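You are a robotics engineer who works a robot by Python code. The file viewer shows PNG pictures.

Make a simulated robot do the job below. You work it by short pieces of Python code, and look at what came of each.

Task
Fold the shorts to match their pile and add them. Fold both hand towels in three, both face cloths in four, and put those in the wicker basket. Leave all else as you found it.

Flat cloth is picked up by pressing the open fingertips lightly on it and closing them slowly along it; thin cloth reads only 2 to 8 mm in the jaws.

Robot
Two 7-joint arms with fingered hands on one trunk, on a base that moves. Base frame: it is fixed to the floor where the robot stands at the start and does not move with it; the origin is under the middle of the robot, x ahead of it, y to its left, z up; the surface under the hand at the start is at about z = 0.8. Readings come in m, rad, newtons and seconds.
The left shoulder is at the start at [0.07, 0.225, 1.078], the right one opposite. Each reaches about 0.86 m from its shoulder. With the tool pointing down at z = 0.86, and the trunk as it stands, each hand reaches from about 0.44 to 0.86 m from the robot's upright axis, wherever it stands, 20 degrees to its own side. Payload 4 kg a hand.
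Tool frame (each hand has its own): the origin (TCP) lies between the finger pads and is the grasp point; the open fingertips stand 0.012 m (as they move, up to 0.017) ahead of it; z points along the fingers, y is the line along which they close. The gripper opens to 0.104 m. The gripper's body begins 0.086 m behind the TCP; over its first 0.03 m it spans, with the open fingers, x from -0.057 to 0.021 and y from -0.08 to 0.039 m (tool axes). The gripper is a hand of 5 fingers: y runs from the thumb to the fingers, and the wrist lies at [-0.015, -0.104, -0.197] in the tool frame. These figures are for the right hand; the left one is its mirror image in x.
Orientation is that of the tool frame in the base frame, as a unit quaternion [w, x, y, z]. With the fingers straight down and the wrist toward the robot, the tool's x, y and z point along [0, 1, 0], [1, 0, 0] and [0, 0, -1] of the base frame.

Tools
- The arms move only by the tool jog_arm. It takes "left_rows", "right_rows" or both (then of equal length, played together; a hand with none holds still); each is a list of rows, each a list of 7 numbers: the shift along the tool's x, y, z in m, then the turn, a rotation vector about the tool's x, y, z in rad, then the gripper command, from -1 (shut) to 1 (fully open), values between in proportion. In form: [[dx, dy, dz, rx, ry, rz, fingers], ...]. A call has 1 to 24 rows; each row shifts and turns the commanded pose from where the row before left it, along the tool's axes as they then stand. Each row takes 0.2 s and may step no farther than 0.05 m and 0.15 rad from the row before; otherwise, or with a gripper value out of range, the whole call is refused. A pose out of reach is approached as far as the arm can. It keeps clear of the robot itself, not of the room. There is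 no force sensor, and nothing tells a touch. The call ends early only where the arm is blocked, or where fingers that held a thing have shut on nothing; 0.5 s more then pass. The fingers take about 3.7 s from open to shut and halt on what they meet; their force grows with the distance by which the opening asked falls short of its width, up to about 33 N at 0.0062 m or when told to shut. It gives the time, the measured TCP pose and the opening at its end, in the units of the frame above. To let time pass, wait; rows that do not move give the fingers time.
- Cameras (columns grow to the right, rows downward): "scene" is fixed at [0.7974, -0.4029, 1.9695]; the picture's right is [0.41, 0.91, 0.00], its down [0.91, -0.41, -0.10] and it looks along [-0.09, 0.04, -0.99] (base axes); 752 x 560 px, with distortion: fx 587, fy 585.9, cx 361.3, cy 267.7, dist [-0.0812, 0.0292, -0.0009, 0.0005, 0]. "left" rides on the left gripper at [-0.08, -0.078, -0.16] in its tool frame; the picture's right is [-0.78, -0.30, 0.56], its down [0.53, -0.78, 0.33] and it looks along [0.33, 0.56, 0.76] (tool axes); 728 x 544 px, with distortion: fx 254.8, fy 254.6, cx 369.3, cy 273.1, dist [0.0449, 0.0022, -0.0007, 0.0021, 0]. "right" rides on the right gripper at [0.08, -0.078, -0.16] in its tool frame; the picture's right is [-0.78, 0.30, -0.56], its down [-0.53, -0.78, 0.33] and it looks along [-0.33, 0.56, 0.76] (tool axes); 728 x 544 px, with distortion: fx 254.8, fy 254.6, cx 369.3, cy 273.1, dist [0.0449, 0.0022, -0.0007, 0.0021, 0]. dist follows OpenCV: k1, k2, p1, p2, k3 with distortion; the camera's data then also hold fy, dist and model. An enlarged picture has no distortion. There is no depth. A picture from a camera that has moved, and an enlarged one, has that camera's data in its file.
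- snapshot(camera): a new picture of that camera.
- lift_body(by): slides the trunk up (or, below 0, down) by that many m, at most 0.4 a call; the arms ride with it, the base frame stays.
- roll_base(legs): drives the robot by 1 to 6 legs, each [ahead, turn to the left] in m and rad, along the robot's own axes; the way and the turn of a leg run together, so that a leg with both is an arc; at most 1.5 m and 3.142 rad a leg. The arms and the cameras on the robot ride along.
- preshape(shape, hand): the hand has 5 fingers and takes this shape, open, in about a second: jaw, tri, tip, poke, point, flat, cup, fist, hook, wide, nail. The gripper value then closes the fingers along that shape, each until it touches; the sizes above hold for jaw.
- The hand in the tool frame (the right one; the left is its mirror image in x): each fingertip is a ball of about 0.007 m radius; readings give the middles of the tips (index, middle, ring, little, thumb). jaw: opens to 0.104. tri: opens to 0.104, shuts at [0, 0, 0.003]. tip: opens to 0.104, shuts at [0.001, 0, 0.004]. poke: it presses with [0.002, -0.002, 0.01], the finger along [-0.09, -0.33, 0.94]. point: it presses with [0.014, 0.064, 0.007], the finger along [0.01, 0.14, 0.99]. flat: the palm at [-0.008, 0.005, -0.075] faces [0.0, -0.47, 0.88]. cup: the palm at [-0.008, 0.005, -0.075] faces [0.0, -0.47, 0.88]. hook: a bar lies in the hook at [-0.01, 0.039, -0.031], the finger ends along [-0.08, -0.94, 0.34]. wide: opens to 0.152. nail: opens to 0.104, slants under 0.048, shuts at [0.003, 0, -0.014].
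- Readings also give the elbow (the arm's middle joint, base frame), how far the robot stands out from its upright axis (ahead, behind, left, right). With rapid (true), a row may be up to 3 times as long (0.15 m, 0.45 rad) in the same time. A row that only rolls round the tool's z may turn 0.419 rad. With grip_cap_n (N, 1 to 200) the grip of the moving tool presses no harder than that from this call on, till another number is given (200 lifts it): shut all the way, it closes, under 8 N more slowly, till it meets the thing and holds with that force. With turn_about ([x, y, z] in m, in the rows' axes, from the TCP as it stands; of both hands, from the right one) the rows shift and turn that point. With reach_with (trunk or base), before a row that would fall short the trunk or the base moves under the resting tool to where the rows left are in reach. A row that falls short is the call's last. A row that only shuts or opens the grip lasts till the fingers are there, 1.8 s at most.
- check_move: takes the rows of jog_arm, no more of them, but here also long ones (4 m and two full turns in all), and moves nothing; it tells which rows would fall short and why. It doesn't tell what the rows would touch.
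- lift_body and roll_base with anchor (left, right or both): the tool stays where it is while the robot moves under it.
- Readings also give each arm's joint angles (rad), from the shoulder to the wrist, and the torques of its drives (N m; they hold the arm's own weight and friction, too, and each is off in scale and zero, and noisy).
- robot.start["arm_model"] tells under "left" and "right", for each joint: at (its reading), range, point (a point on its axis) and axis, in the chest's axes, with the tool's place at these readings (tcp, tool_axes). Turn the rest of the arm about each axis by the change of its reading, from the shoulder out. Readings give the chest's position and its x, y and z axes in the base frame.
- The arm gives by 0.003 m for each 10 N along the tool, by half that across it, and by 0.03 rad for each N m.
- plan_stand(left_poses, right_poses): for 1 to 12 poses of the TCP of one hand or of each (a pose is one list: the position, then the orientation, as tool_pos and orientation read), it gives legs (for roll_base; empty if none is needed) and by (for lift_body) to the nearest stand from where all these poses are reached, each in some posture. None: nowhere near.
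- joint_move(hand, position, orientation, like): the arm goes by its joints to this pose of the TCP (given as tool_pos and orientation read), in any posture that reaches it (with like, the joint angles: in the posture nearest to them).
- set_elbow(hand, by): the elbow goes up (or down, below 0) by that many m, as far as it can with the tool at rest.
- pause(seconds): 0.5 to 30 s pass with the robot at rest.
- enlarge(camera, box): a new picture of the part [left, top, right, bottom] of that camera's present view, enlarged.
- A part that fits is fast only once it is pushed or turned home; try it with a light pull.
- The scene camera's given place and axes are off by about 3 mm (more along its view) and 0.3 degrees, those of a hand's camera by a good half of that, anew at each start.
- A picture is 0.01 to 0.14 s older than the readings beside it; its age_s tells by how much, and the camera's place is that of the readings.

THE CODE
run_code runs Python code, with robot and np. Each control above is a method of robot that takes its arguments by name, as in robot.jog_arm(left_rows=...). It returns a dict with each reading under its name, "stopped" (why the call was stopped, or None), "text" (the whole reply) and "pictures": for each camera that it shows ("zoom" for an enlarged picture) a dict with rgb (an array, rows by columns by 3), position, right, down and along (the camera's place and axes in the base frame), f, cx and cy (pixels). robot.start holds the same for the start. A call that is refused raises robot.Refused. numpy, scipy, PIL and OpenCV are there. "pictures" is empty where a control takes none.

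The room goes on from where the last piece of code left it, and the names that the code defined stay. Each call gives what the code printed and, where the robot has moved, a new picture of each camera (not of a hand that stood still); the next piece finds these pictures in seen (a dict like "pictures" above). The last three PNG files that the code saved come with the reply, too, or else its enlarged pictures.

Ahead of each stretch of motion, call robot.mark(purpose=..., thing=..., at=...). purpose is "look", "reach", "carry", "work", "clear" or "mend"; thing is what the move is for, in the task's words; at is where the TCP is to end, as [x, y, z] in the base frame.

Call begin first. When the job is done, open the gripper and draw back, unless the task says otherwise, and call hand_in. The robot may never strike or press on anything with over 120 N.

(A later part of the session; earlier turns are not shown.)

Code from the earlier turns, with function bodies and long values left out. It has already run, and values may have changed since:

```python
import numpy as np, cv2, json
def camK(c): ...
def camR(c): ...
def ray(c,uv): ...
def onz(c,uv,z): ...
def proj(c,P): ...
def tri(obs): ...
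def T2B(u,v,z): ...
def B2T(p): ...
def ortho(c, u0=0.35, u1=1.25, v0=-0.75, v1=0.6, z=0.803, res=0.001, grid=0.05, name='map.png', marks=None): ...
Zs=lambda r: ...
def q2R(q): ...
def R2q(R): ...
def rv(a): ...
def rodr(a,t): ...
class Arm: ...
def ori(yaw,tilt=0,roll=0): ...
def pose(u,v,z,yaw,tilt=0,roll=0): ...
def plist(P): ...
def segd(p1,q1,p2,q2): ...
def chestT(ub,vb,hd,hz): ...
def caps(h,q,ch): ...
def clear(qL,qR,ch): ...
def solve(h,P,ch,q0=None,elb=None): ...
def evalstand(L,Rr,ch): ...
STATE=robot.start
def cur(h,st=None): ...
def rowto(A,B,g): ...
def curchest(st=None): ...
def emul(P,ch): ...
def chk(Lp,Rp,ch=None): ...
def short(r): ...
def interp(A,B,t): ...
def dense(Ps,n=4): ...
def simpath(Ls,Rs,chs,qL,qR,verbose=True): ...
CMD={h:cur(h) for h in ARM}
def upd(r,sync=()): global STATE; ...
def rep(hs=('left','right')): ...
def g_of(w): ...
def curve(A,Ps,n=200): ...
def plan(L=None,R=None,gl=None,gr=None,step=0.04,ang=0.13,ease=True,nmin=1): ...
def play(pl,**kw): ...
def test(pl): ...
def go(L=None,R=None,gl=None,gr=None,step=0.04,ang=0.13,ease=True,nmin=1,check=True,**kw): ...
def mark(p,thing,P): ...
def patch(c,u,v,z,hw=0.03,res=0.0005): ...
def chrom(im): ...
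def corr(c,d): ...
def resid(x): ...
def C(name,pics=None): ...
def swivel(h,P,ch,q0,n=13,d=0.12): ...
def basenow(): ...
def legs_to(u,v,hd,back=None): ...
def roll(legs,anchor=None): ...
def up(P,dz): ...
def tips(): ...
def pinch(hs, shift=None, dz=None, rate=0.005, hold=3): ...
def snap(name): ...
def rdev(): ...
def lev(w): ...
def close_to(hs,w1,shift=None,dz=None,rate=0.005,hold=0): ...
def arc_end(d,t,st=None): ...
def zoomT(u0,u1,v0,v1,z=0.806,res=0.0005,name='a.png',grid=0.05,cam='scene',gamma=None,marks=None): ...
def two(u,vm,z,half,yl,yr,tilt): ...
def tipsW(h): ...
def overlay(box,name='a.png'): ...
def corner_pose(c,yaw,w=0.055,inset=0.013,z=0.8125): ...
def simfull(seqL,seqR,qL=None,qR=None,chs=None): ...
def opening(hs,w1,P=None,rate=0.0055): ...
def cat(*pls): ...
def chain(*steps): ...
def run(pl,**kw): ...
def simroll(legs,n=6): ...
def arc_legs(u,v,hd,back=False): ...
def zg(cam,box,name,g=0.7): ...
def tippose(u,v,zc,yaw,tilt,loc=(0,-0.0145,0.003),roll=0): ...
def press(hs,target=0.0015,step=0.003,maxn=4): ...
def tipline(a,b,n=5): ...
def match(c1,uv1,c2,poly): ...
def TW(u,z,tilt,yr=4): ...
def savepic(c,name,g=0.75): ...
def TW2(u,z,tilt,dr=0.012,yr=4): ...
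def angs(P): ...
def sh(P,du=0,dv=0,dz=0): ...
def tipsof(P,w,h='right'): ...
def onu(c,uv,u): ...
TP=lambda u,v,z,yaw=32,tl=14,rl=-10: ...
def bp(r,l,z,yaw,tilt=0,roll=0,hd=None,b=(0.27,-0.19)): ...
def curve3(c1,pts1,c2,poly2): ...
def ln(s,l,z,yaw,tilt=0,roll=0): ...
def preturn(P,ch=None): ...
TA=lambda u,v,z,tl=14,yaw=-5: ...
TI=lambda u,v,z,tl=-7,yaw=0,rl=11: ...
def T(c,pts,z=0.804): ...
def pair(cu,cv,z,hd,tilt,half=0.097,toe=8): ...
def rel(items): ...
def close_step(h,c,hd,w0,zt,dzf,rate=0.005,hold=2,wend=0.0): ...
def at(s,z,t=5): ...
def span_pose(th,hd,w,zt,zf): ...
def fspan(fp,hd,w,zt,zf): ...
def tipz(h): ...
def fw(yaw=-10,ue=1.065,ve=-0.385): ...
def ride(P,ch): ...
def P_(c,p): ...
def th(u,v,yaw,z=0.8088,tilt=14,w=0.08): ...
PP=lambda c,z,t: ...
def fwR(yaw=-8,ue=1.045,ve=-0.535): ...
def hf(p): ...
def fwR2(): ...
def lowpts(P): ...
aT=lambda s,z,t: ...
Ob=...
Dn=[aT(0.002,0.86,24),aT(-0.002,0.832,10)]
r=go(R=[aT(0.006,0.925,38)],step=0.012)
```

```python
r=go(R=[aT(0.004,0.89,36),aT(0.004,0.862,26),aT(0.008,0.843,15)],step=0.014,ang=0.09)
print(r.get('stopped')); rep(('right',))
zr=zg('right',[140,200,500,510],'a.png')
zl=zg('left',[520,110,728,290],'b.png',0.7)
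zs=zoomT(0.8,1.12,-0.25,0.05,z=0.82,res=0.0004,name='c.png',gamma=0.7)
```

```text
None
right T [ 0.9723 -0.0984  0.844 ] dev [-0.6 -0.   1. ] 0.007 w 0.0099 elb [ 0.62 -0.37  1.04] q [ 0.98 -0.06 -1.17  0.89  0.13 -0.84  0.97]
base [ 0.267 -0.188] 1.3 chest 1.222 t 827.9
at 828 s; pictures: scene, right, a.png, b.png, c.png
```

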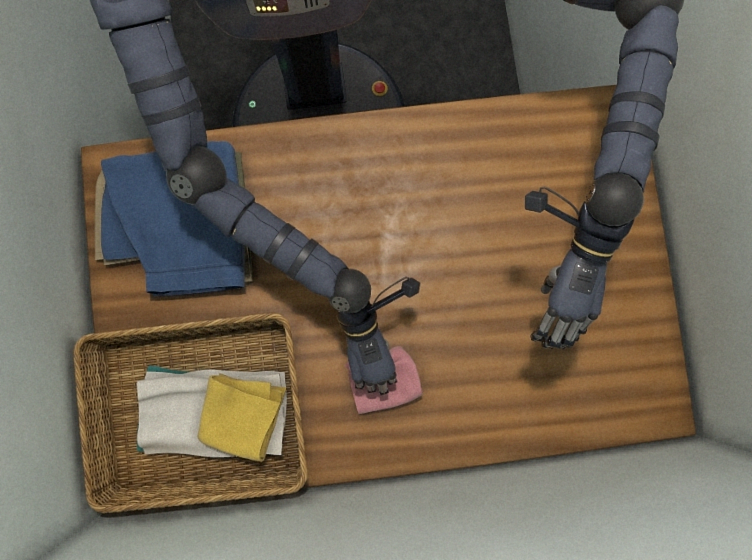

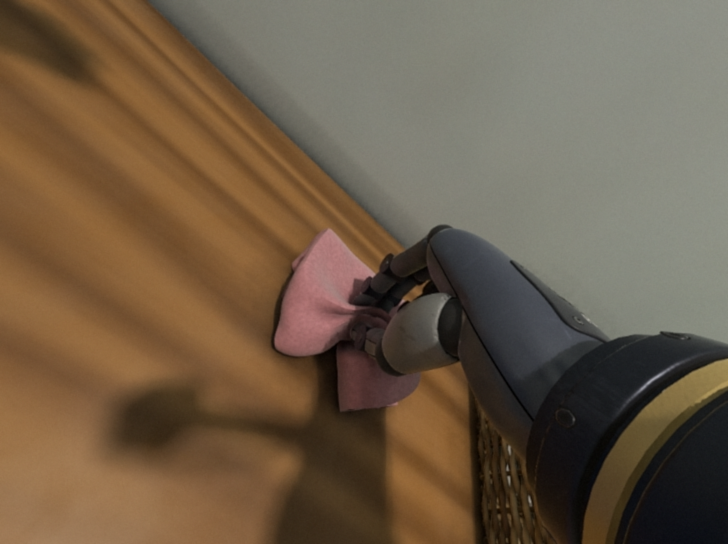

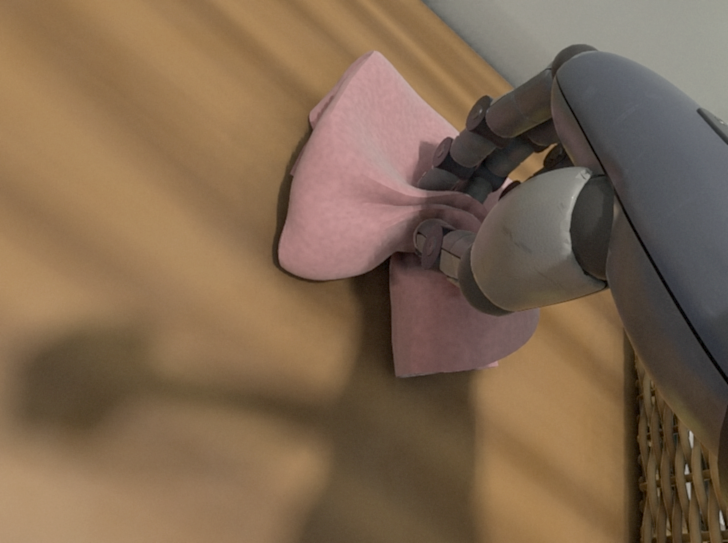

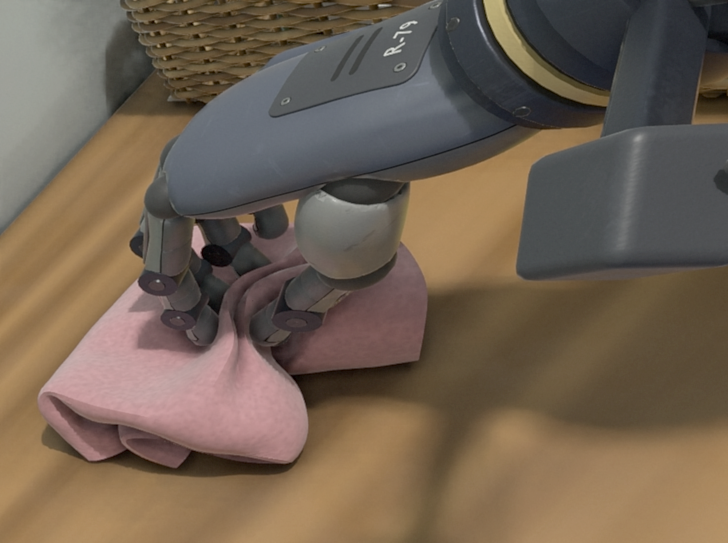

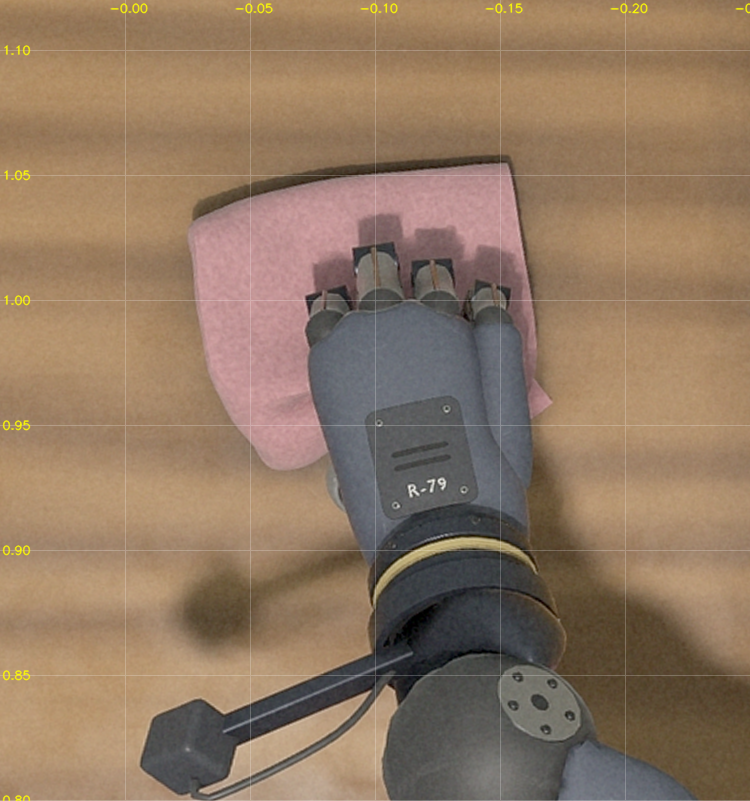

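```python
yT=8; cT=np.array([0.86,-0.118]); fT=np.array([np.cos(np.radians(yT)),np.sin(np.radians(yT))])
Up2=[aT(0.125,0.90,24),aT(0.17,0.945,36),aT(0.195,0.945,42)]
Bd=[aT(0.175,0.91,43),aT(0.125,0.88,43),aT(0.06,0.856,43),aT(0,0.838,43)]
_=simfull([CMD['left']]*7,Up2+Bd)
print(test(plan(R=Up2+Bd)))
```

```text
0 err 0.0 arm/wall/body [0.18 0.12 0.21] eL [0.46 0.34 1.18] eR [ 0.62 -0.37  1.04] [ 1.2  1.2 -1.2  1.7  1.4 -0.7  0.1] [ 1.  -0.  -1.2  0.9  0.1 -0.8  1. ]
1 err 0.0 arm/wall/body [0.17 0.12 0.21] eL [0.46 0.34 1.18] eR [ 0.62 -0.38  1.04] [ 1.2  1.2 -1.2  1.7  1.4 -0.7  0.1] [ 1.  -0.  -1.2  1.1 -0.  -0.9  1.1]
2 err 0.0 arm/wall/body [0.16 0.12 0.22] eL [0.46 0.34 1.18] eR [ 0.63 -0.37  1.06] [ 1.2  1.2 -1.2  1.7  1.4 -0.7  0.1] [ 1.  -0.1 -1.2  0.9 -0.3 -0.8  1.3]
3 err 0.0 arm/wall/body [0.16 0.12 0.21] eL [0.46 0.34 1.18] eR [ 0.63 -0.35  1.06] [ 1.2  1.2 -1.2  1.7  1.4 -0.7  0.1] [ 1.  -0.1 -1.2  0.7 -0.5 -0.7  1.5]
4 err 0.0 arm/wall/body [0.16 0.12 0.2 ] eL [0.46 0.34 1.18] eR [ 0.61 -0.36  1.04] [ 1.2  1.2 -1.2  1.7  1.4 -0.7  0.1] [ 1.  -0.1 -1.2  0.8 -0.6 -0.7  1.6]
5 err 0.0 arm/wall/body [0.18 0.12 0.2 ] eL [0.46 0.34 1.18] eR [ 0.59 -0.39  1.01] [ 1.2  1.2 -1.2  1.7  1.4 -0.7  0.1] [ 0.8  0.  -1.2  1.  -0.7 -0.8  1.6]
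6 err 0.0 arm/wall/body [0.22 0.12 0.18] eL [0.46 0.34 1.18] eR [ 0.56 -0.42  0.98] [ 1.2  1.2 -1.2  1.7  1.4 -0.7  0.1] [ 0.7  0.1 -1.3  1.3 -0.7 -1.   1.6]
7 err 0.0 arm/wall/body [0.26 0.12 0.16] eL [0.46 0.34 1.18] eR [ 0.53 -0.45  0.95] [ 1.2  1.2 -1.2  1.7  1.4 -0.7  0.1] [ 0.6  0.2 -1.3  1.4 -0.8 -1.1  1.6]
[]
at 828 s; pictures: scene
```

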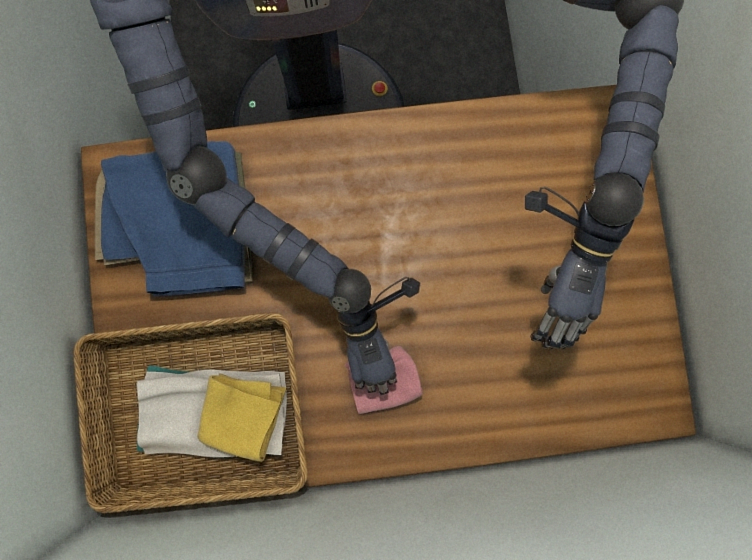

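```python
mark('mend','pink face cloth',Bd[-1])
r=go(R=Up2+Bd,step=[0.022,0.025,0.02,0.02,0.02,0.02,0.02],ang=0.1)
print(r.get('stopped')); rep(('right',))
zr=zg('right',[140,200,500,510],'a.png')
zl=zg('left',[520,130,728,380],'b.png',0.7)
zs=zoomT(0.76,1.08,-0.25,0.05,z=0.815,res=0.0004,name='c.png',gamma=0.7)
```

```text
None
right T [ 0.8591 -0.1187  0.8393] dev [-0.9 -0.7  1.3] 0.005 w 0.0094 elb [ 0.57 -0.45  0.99] q [ 0.79  0.19 -1.56  1.45 -0.65 -1.2   1.72]
base [ 0.267 -0.188] 1.3 chest 1.221 t 832.3
at 832 s; pictures: scene, right, a.png, b.png, c.png
```

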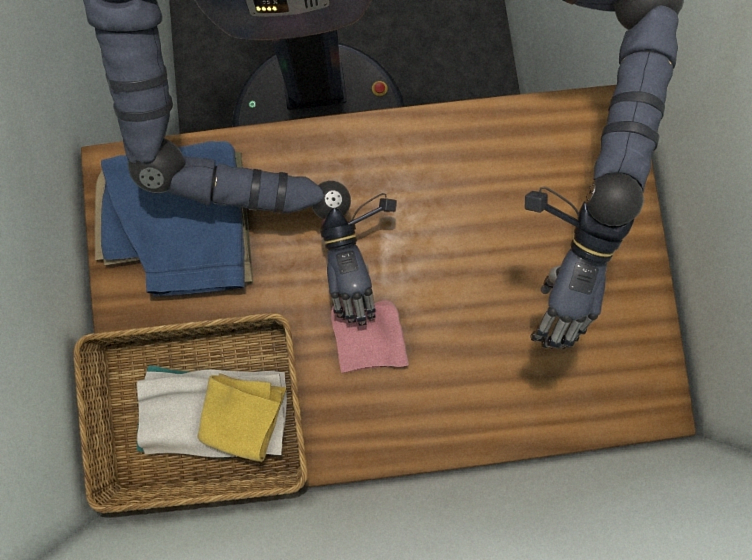

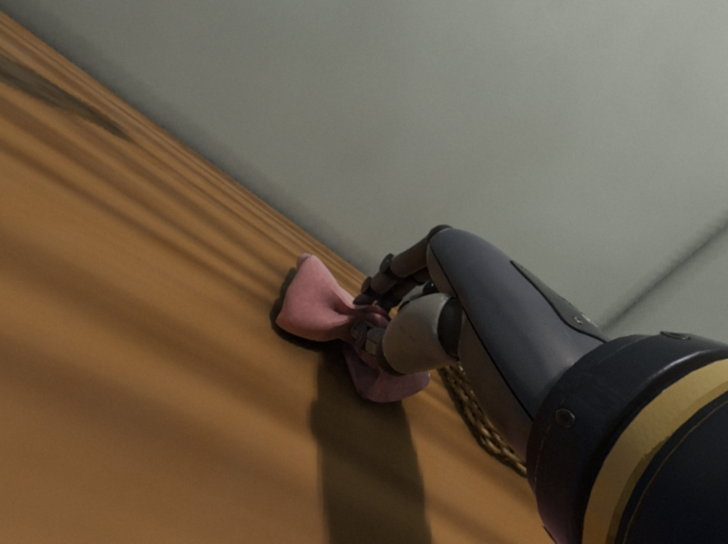

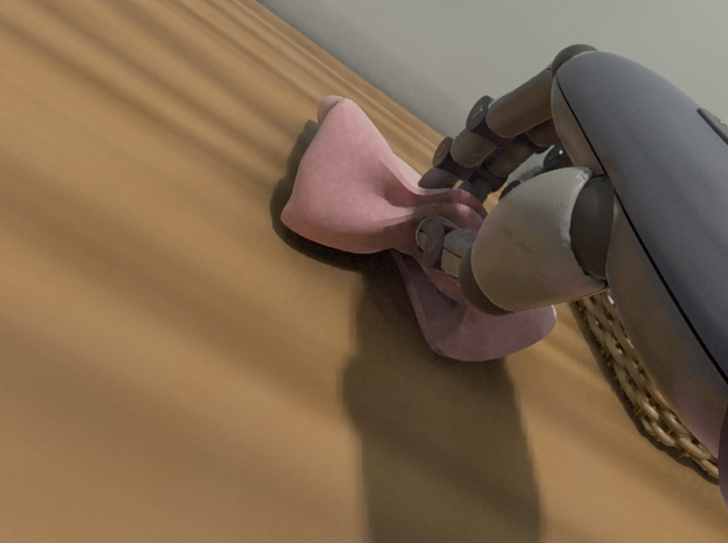

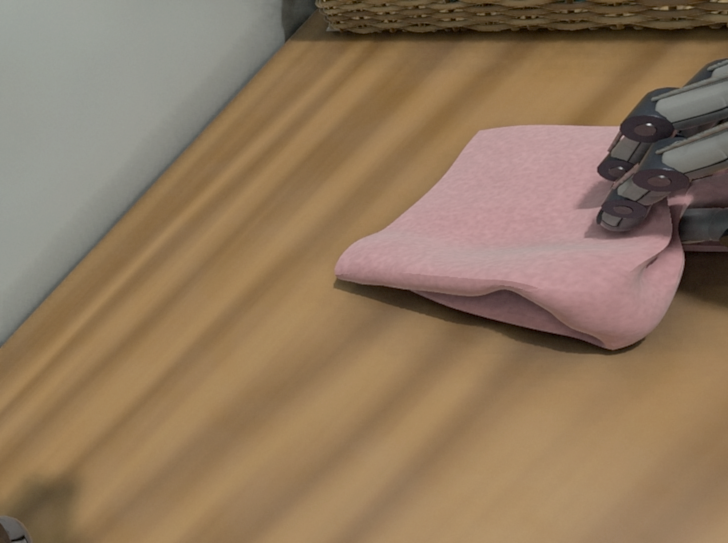

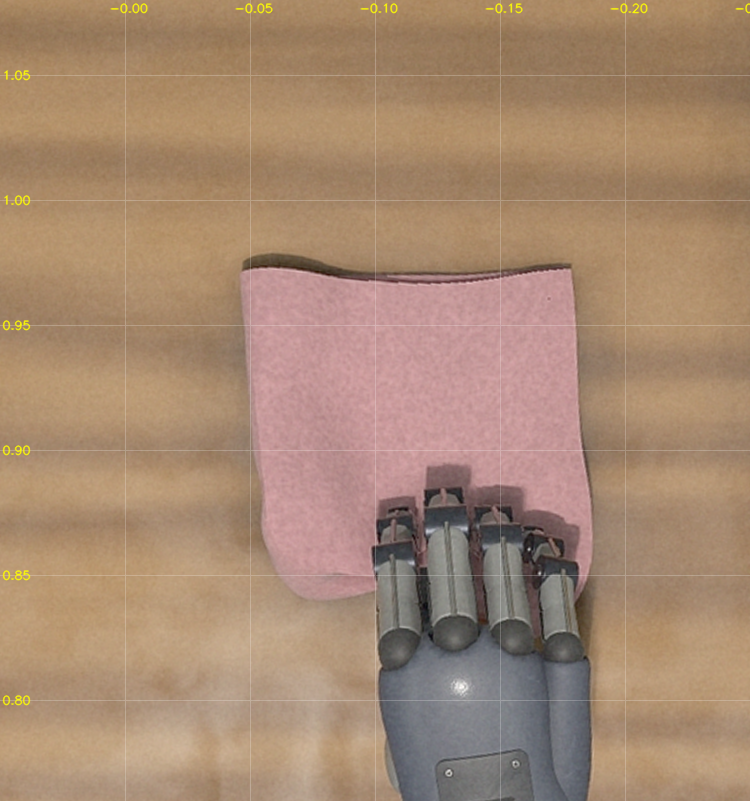

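```python
zr=zg('right',[310,310,440,420],'a.png',0.45)
zl=zg('left',[600,170,728,290],'b.png',0.55)
zs=zoomT(0.82,1.0,-0.22,-0.02,z=0.812,res=0.00022,name='c.png',gamma=0.6,grid=0.02)
```

```text
at 832 s; pictures: a.png, b.png, c.png
```

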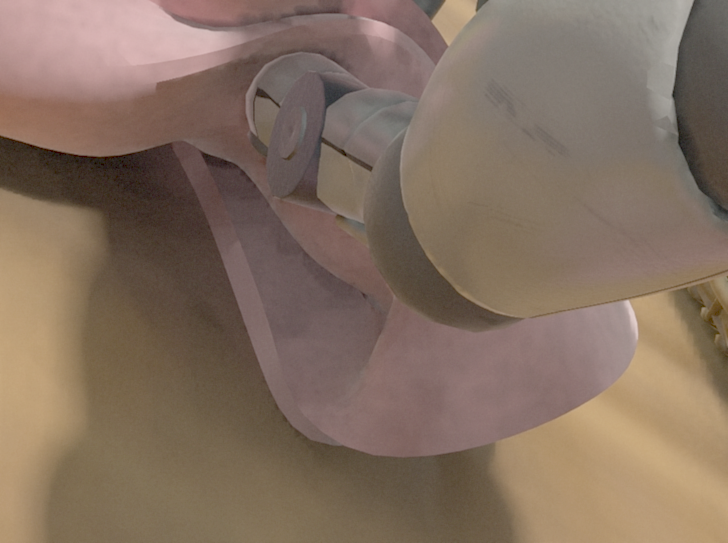

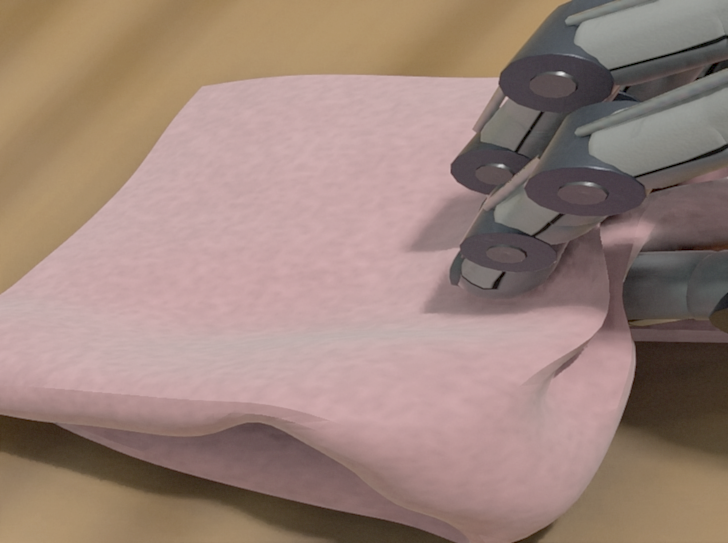

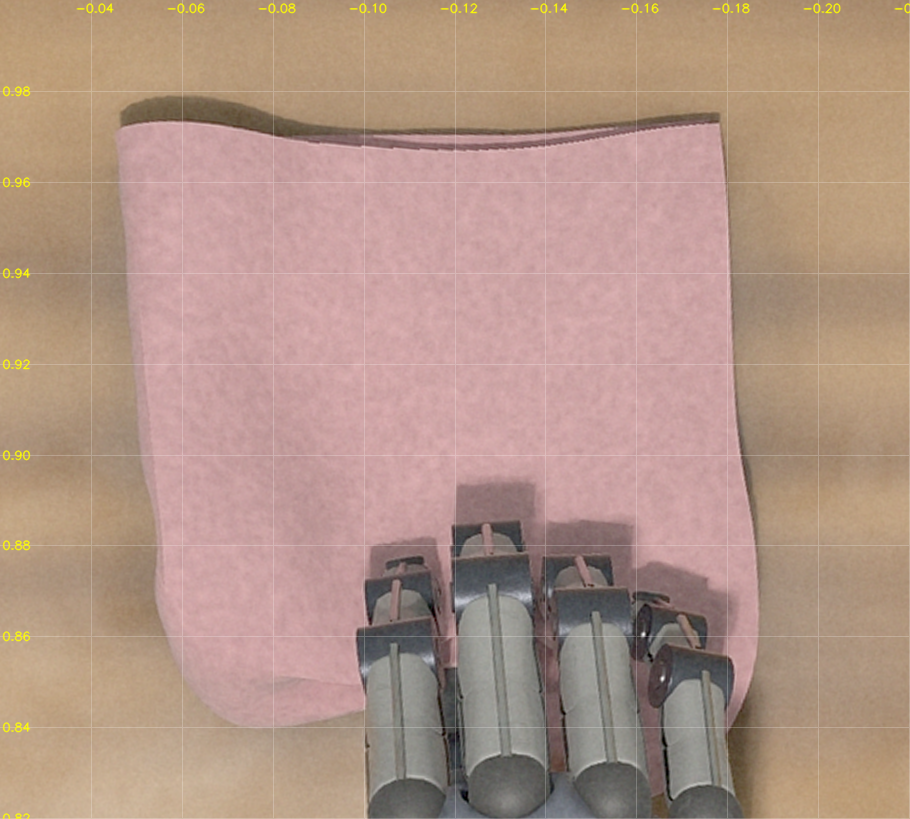

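```python
A=CMD['right']; P=(A[0]+A[1][:,1]*0.015-np.array([0,0,0.004]),A[1])
r=play(opening(['right'],0.042,{'right':P}))
print(r.get('stopped')); rep(('right',)); print(tipz('right'))
zr=zg('right',[200,220,500,460],'a.png',0.55)
zl=zg('left',[560,130,728,330],'b.png',0.6)
zs=zoomT(0.78,1.0,-0.23,-0.01,z=0.812,res=0.0003,name='c.png',gamma=0.6,grid=0.02)
```

```text
None
right T [ 0.8708 -0.1167  0.8458] dev [-0.1 -0.2  1.6] 0.006 w 0.0407 elb [ 0.58 -0.45  0.99] q [ 0.8   0.18 -1.54  1.43 -0.63 -1.17  1.71]
base [ 0.267 -0.188] 1.3 chest 1.221 t 834.0
[[0.8927, -0.1074, 0.8615], [0.8952, -0.1245, 0.8623], [0.8963, -0.1411, 0.8647], [0.8519, -0.1195, 0.8233]]
at 834 s; pictures: scene, right, a.png, b.png, c.png
```

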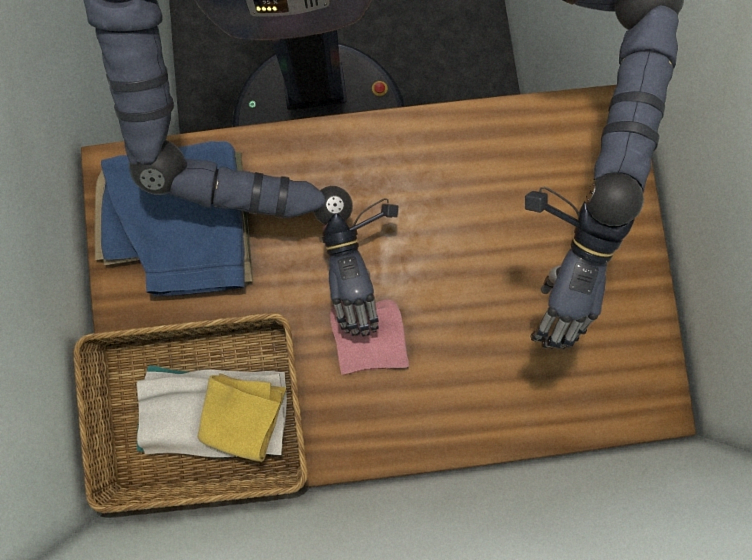

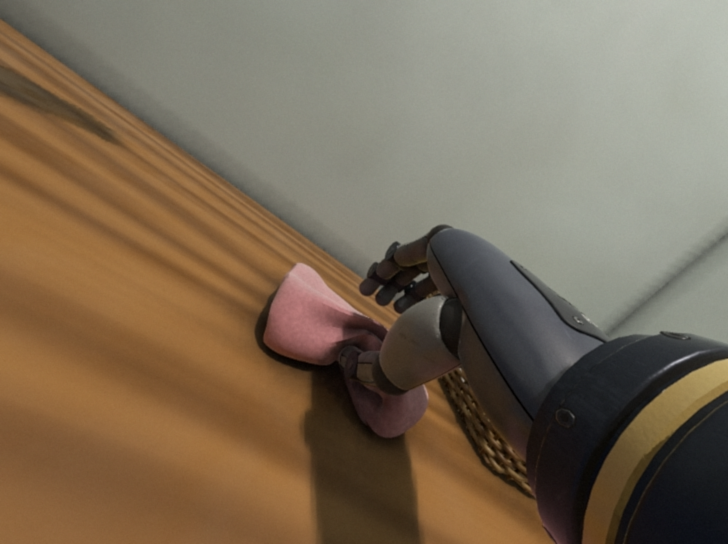

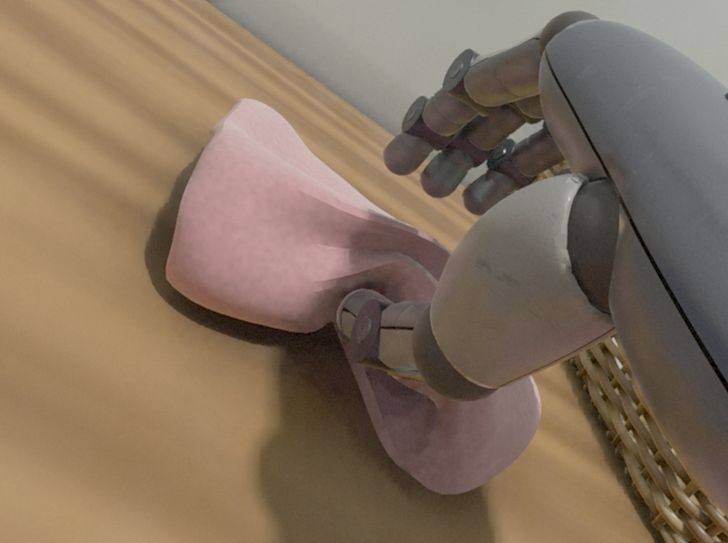

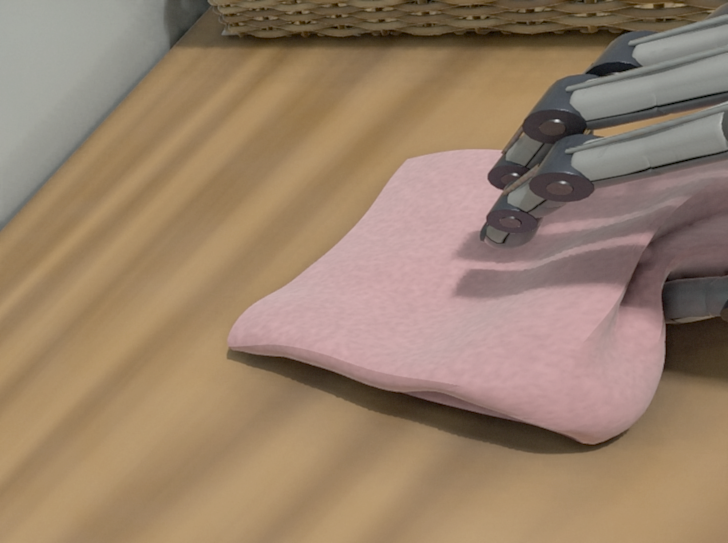

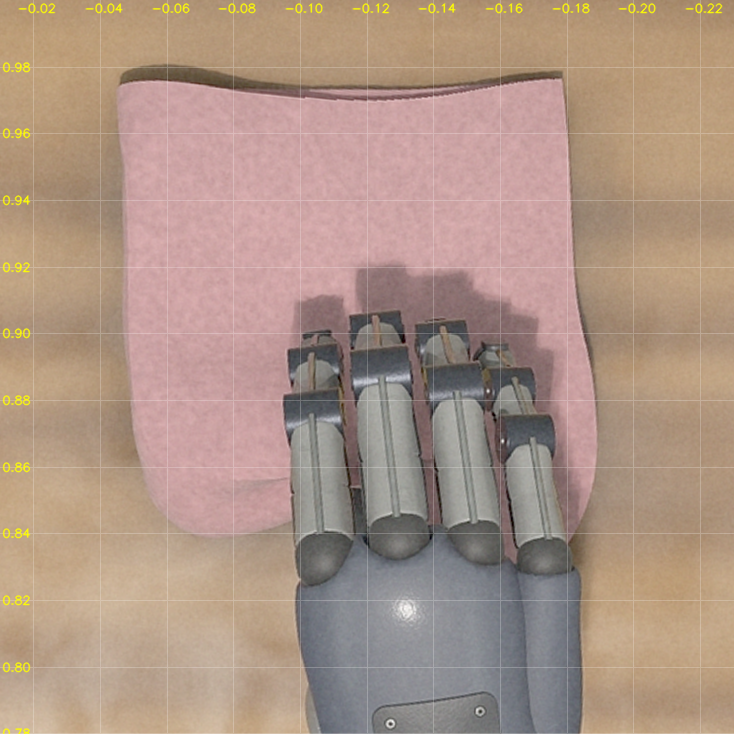

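```python
print('flange edge z.803',T(zr,[(338,335),(355,375),(375,430),(400,468),(445,493)],0.803))
print('flange edge z.815',T(zr,[(375,430),(400,468),(445,493),(490,478),(540,420)],0.815))
print('lobe bottom z.803',T(zr,[(168,275),(200,305),(250,325),(305,332),(335,320)],0.803))
print('lobe bottom z.81',T(zr,[(168,275),(200,305),(250,325),(305,332),(335,320)],0.81))
print('left view',T(zl,[(590,443),(410,395),(230,345)],0.803))
p,e_=tri([(zr,(168,275)),(zl,(590,443))]);print(B2T(p).round(3),e_)
zr2=zg('right',[320,330,440,440],'a.png',0.4)
```

```text
flange edge z.803 [[0.87, -0.123], [0.856, -0.131], [0.838, -0.139], [0.83, -0.148], [0.83, -0.164]]
flange edge z.815 [[0.822, -0.13], [0.815, -0.138], [0.815, -0.153], [0.83, -0.171], [0.874, -0.207]]
lobe bottom z.803 [[0.85, -0.065], [0.846, -0.077], [0.85, -0.093], [0.862, -0.111], [0.877, -0.121]]
lobe bottom z.81 [[0.84, -0.064], [0.836, -0.075], [0.84, -0.09], [0.851, -0.107], [0.865, -0.117]]
left view [[0.845, -0.066], [0.9, -0.06], [0.979, -0.052]]
[ 0.844 -0.064  0.807] [0.0003, 0.0003]
at 834 s; pictures: a.png
```

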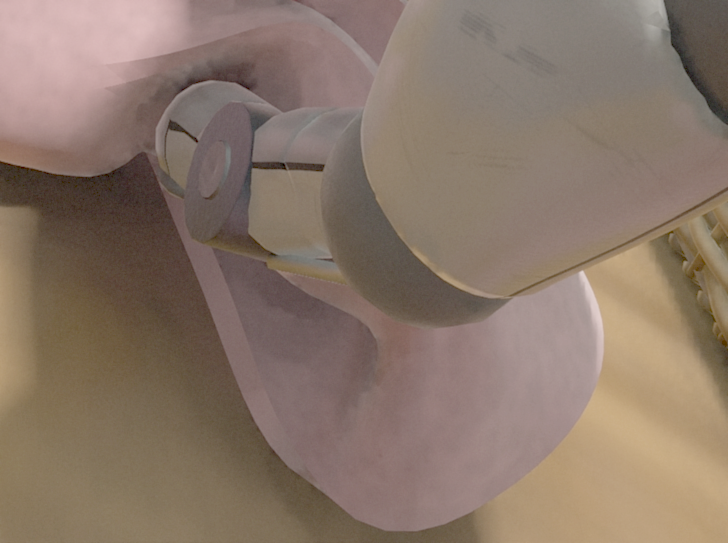

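```python
w=0.042
thP=lambda u,v,z,t=43,w_=0.042: tippose(u,v,z,8,t,loc=(0,-(w_/2+.008),.003))
S1=thP(0.856,-0.118,0.8145);S2=thP(0.880,-0.114,0.8135)
mark('mend','pink face cloth',S2)
r=go(R=[S1,S2],step=0.008)
print(r.get('stopped')); rep(('right',)); print(tipz('right'))
zr=zg('right',[200,220,500,460],'a.png',0.55)
zl=zg('left',[560,130,728,330],'b.png',0.6)
zs=zoomT(0.78,1.0,-0.23,-0.01,z=0.812,res=0.0003,name='c.png',gamma=0.6,grid=0.02)
```

```text
None
right T [ 0.8985 -0.1111  0.8373] dev [-0.5  0.2  1.8] 0.006 w 0.0419 elb [ 0.58 -0.43  1.  ] q [ 0.82  0.13 -1.52  1.29 -0.64 -1.09  1.75]
base [ 0.267 -0.188] 1.3 chest 1.221 t 835.7
[[0.9204, -0.1019, 0.853], [0.9229, -0.119, 0.8538], [0.924, -0.1356, 0.8562], [0.8796, -0.114, 0.8148]]
at 836 s; pictures: scene, right, a.png, b.png, c.png
```

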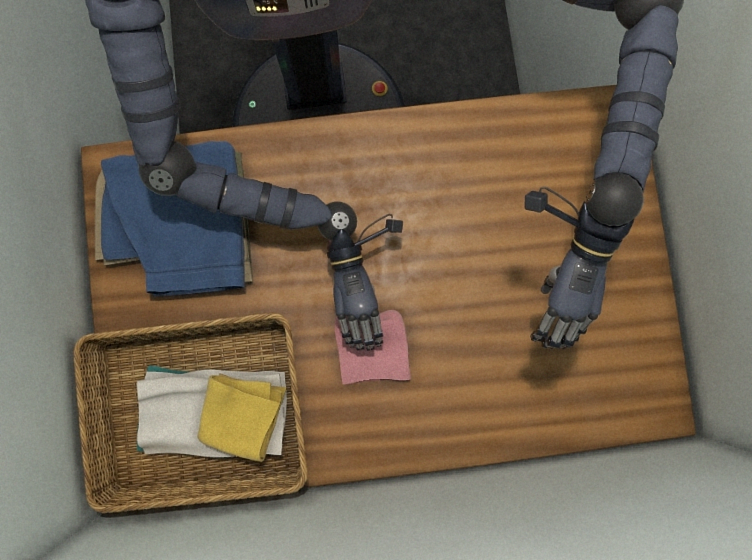

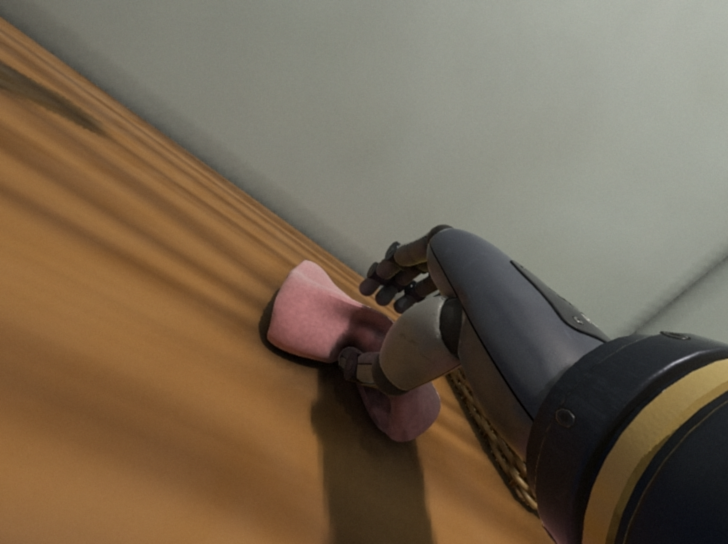

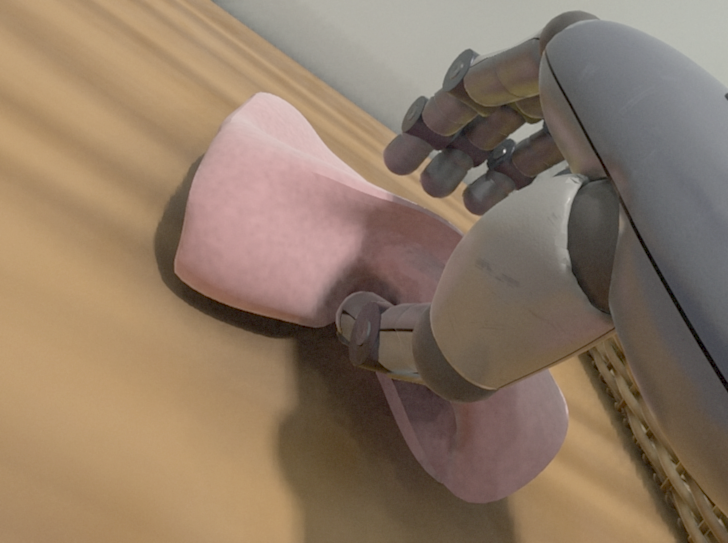

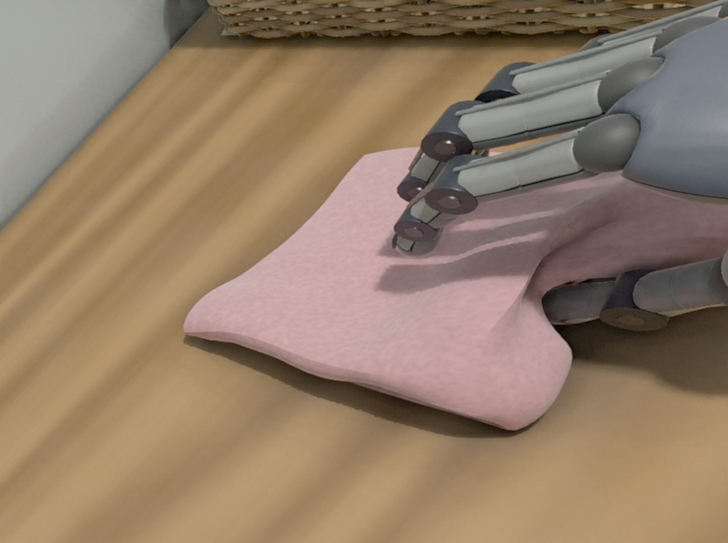

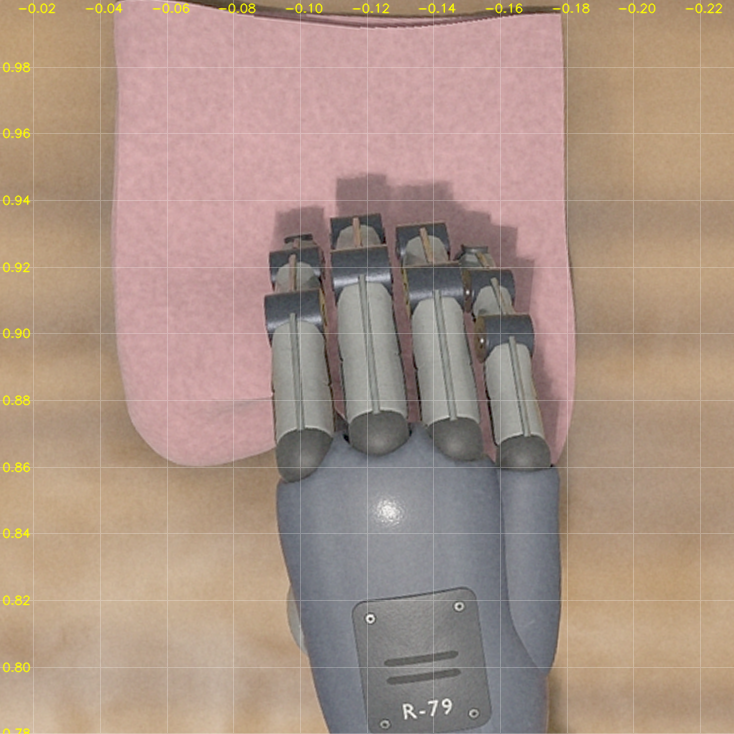

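```python
w=0.066
D0=fspan((0.918,-0.112),8,0.055,0.822,0.85); D1=fspan((0.925,-0.112),8,w,0.832,0.835); D2=fspan((0.925,-0.112),8,w,0.832,0.8215)
D3=fspan((0.745,-0.15),8,w,0.832,0.8215); D4=up(D3,0.06); Rw2=pose(0.86,-0.27,1.06,12,12)
def thL(u,v,yaw,z=0.8125,tilt=18,w=0.068): return tippose(u,v,z,yaw,tilt,loc=(0,-(w/2+.008),.003))
Lq=[CMD['left']]*5+[thL(0.83,0.0,-20,0.93)]
qa,qb=simfull(Lq,[D0,D1,D2,D3,D4,Rw2])
Lz=[thL(0.805,-0.095,-22,0.84),thL(0.805,-0.095,-22),thL(0.93,-0.035,-14,tilt=22),thL(1.06,0.03,-6,tilt=28)]
_=simpath(Lz,[Rw2]*4,[curchest()]*4,qa,qb)
```

```text
0 err 0.0 arm/wall/body [0.27 0.12 0.2 ] eL [0.46 0.34 1.18] eR [ 0.58 -0.43  1.  ] [ 1.2  1.2 -1.2  1.7  1.4 -0.7  0.1] [ 0.8  0.1 -1.5  1.3 -0.6 -1.1  1.8]
1 err 0.0 arm/wall/body [0.23 0.12 0.21] eL [0.46 0.34 1.18] eR [ 0.6  -0.44  1.02] [ 1.2  1.2 -1.2  1.7  1.4 -0.7  0.1] [ 0.9  0.2 -1.4  1.4 -0.2 -1.1  1.4]
2 err 0.0 arm/wall/body [0.2  0.12 0.23] eL [0.46 0.34 1.18] eR [ 0.62 -0.42  1.05] [ 1.2  1.2 -1.2  1.7  1.4 -0.7  0.1] [ 1.   0.1 -1.3  1.3  0.4 -1.2  1.1]
3 err 0.0 arm/wall/body [0.19 0.12 0.24] eL [0.46 0.34 1.18] eR [ 0.63 -0.4   1.06] [ 1.2  1.2 -1.2  1.7  1.4 -0.7  0.1] [ 1.1  0.  -1.3  1.1  0.6 -1.2  1. ]
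4 err 0.0 arm/wall/body [0.2  0.12 0.19] eL [0.46 0.34 1.18] eR [ 0.59 -0.49  1.02] [ 1.2  1.2 -1.2  1.7  1.4 -0.7  0.1] [ 0.9  0.3 -1.4  1.9  0.4 -1.6  1.3]
5 err 0.0 arm/wall/body [0.21 0.12 0.19] eL [0.46 0.34 1.18] eR [ 0.6  -0.48  1.04] [ 1.2  1.2 -1.2  1.7  1.4 -0.7  0.1] [ 0.9  0.3 -1.3  2.   0.5 -1.7  1.3]
6 err 0.0 arm/wall/body [0.14 0.06 0.22] eL [0.52 0.29 1.11] eR [ 0.61 -0.58  1.13] [ 1.   0.9 -1.2  1.9  0.6 -0.8  0.8] [ 1.2  0.6 -1.1  1.9  0.7 -1.4  0.9]
0 err 0.0 arm/wall/body [0.18 0.06 0.26] eL [0.54 0.23 1.04] eR [ 0.61 -0.58  1.13] [ 0.8  0.6 -1.3  1.8  0.2 -0.8  1. ] [ 1.2  0.6 -1.1  1.9  0.7 -1.4  0.9]
1 err 0.0 arm/wall/body [0.18 0.06 0.26] eL [0.53 0.22 1.03] eR [ 0.61 -0.58  1.13] [ 0.8  0.6 -1.3  1.7  0.1 -0.8  1. ] [ 1.2  0.6 -1.1  1.9  0.7 -1.4  0.9]
2 err 0.0 arm/wall/body [0.18 0.06 0.27] eL [0.56 0.2  1.05] eR [ 0.61 -0.58  1.13] [ 0.9  0.5 -1.3  1.3  0.2 -0.5  1. ] [ 1.2  0.6 -1.1  1.9  0.7 -1.4  0.9]
3 err 0.0 arm/wall/body [0.19 0.06 0.26] eL [0.63 0.08 1.09] eR [ 0.61 -0.58  1.13] [ 1.1  0.2 -1.5  0.3  0.6 -0.   0.9] [ 1.2  0.6 -1.1  1.9  0.7 -1.4  0.9]
at 836 s; pictures: none, as the robot has not moved
```

```python
mark('mend','pink face cloth',D3)
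r=go(R=[D0,D1,D2],gr=[g_of(0.055),g_of(w),g_of(w)],step=0.015,ang=0.12)
print(r.get('stopped'))
print(press(['right'],0.001),tipz('right'))
zf=B2T(CMD['right'][0]+CMD['right'][1]@np.array([0,w/2+.007,.004]))[2]
D3=fspan((0.745,-0.15),8,w,zf+0.0105,zf)
r=go(R=[D3],step=0.025)
print(r.get('stopped'),tipz('right'))
D4=up(D3,0.055)
r=go(L=[sh(CMD['left'],-0.005,-0.02,-0.005),thL(0.83,0.02,-20,0.95)],R=[D4,Rw2],step=0.035)
rep()
zs=zoomT(0.62,0.95,-0.3,0.05,z=0.812,res=0.0004,name='c.png',gamma=0.7)
zl=zg('left',[420,250,728,544],'b.png',0.6)
```

```text
None
{'right': np.float64(0.0028)} [[0.9247, -0.1069, 0.824], [0.9271, -0.123, 0.8247], [0.9294, -0.1397, 0.8282], [0.846, -0.1232, 0.8347]]
None [[0.7439, -0.1445, 0.824], [0.7463, -0.1605, 0.8247], [0.7493, -0.1768, 0.8283], [0.6651, -0.1607, 0.8342]]
left T [0.8669 0.0063 0.9667] dev [ 0.2 -0.4  0.9] 0.002 w 0.0683 elb [0.51 0.3  1.12] q [ 1.04  0.96 -1.22  1.9   0.65 -0.78  0.77]
right T [ 0.8596 -0.2702  1.0608] dev [-0.4 -0.2  0.8] 0.006 w 0.0655 elb [ 0.61 -0.58  1.13] q [ 1.2   0.61 -1.08  1.94  0.66 -1.44  0.95]
base [ 0.267 -0.188] 1.3 chest 1.222 t 843.2
at 843 s; pictures: scene, right, left, c.png, b.png
```

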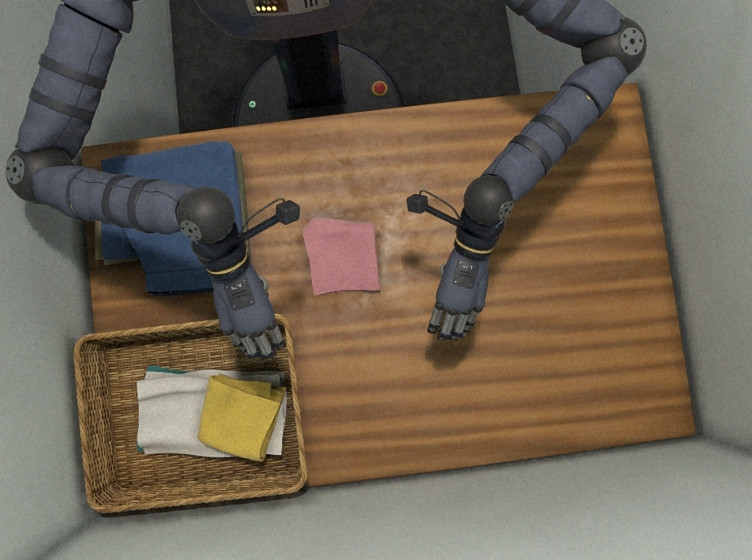

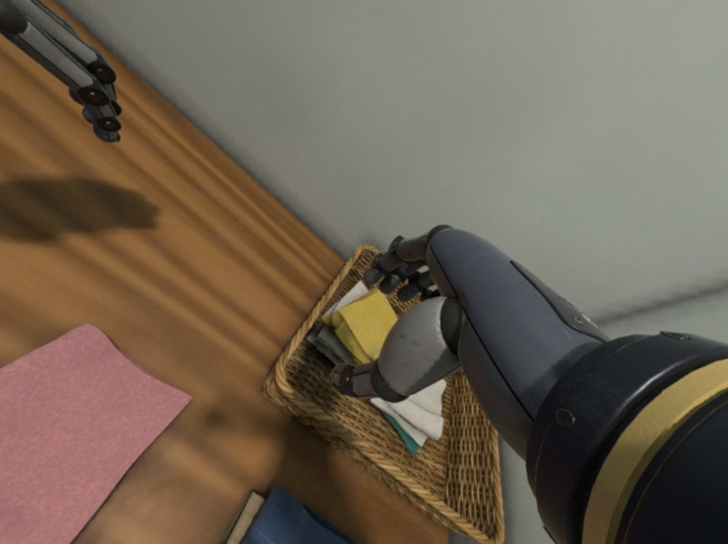

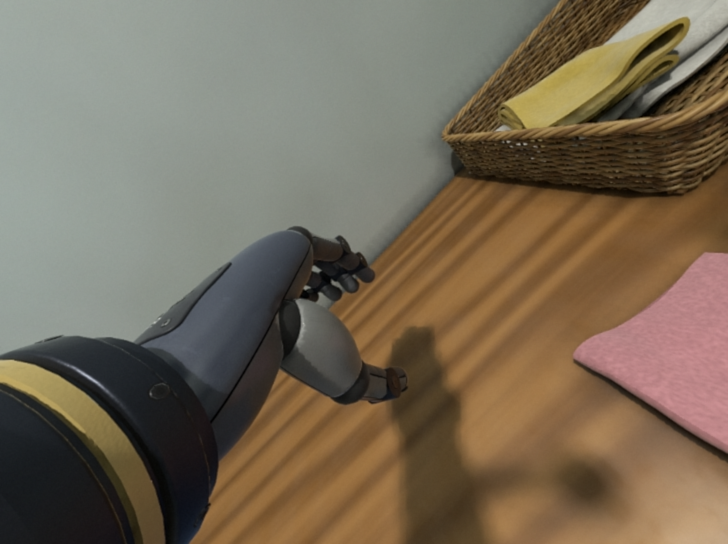

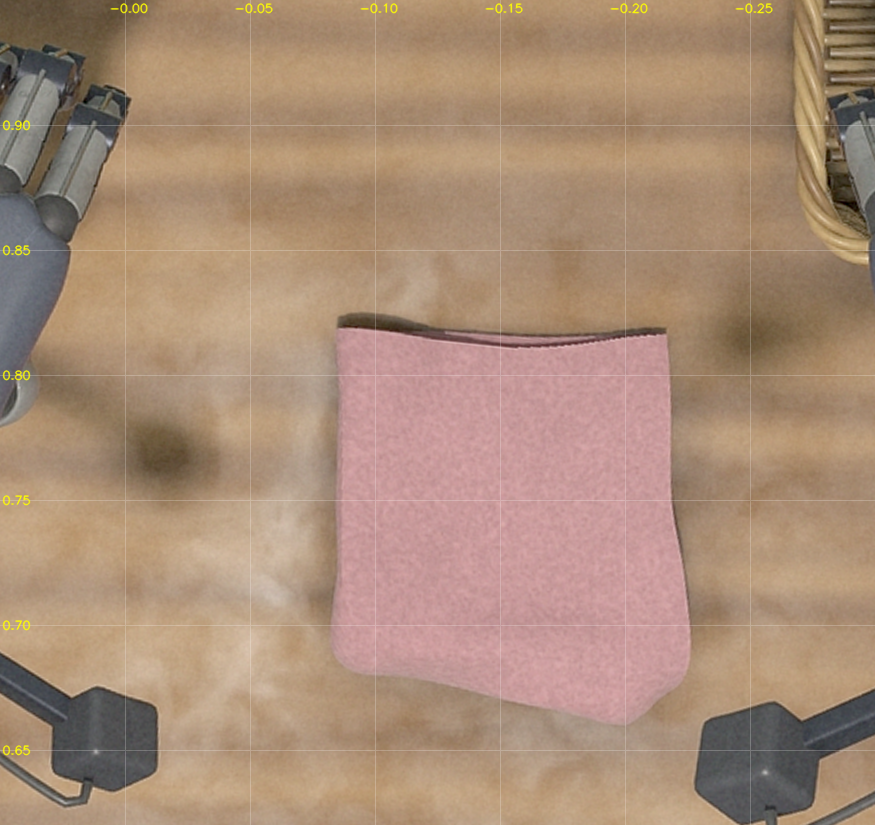

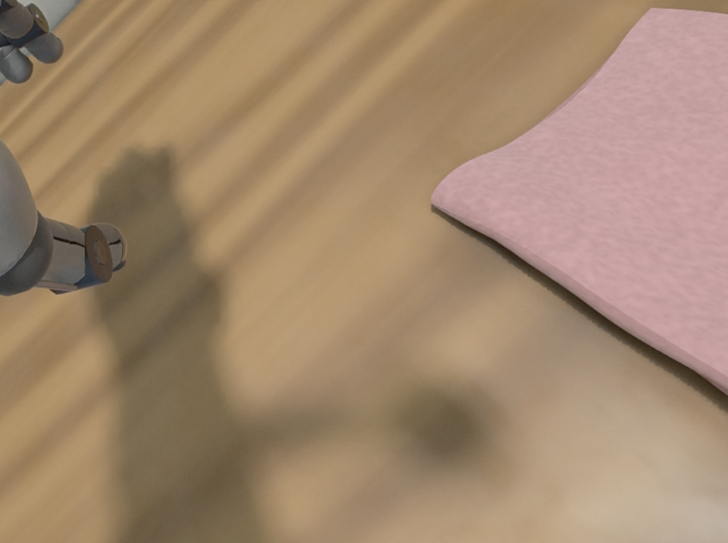

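```python
Lz=[thL(0.81,-0.10,-24,0.86),thL(0.806,-0.135,-25,0.835),thL(0.806,-0.135,-25,0.8128)]
Pull=[thL(0.93,-0.102,-17,0.8128,tilt=22),thL(1.058,-0.066,-10,0.8128,tilt=29)]
print(test(plan(L=Lz+Pull)))
_=simfull(Lz+Pull,[CMD['right']]*5)
mark('mend','pink face cloth',Pull[-1])
r=go(L=Lz,step=[0.035,0.022,0.012])
print(press(['left'],0.0012),tipz('left')[-1])
```

```text
[]
0 err 0.0 arm/wall/body [0.17 0.06 0.29] eL [0.51 0.3  1.12] eR [ 0.61 -0.58  1.13] [ 1.   1.  -1.2  1.9  0.6 -0.8  0.8] [ 1.2  0.6 -1.1  1.9  0.7 -1.4  0.9]
1 err 0.0 arm/wall/body [0.15 0.06 0.26] eL [0.54 0.23 1.05] eR [ 0.61 -0.58  1.13] [ 0.9  0.6 -1.3  1.8  0.3 -0.8  0.9] [ 1.2  0.6 -1.1  1.9  0.7 -1.4  0.9]
2 err 0.0 arm/wall/body [0.15 0.06 0.25] eL [0.55 0.2  1.03] eR [ 0.61 -0.58  1.13] [ 0.8  0.5 -1.3  1.7  0.2 -0.8  1. ] [ 1.2  0.6 -1.1  1.9  0.7 -1.4  0.9]
3 err 0.0 arm/wall/body [0.16 0.06 0.25] eL [0.54 0.19 1.02] eR [ 0.61 -0.58  1.13] [ 0.8  0.5 -1.3  1.7  0.2 -0.8  1. ] [ 1.2  0.6 -1.1  1.9  0.7 -1.4  0.9]
4 err 0.0 arm/wall/body [0.14 0.06 0.26] eL [0.58 0.15 1.03] eR [ 0.61 -0.58  1.13] [ 0.9  0.4 -1.2  1.2  0.2 -0.6  1. ] [ 1.2  0.6 -1.1  1.9  0.7 -1.4  0.9]
5 err 0.0 arm/wall/body [0.14 0.06 0.24] eL [0.63 0.02 1.08] eR [ 0.61 -0.58  1.13] [ 1.1 -0.  -1.3  0.2  0.3 -0.1  0.9] [ 1.2  0.6 -1.1  1.9  0.7 -1.4  0.9]
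{'left': np.float64(0.0024)} [0.8048, -0.1348, 0.8147]
at 846 s; pictures: scene, left
```

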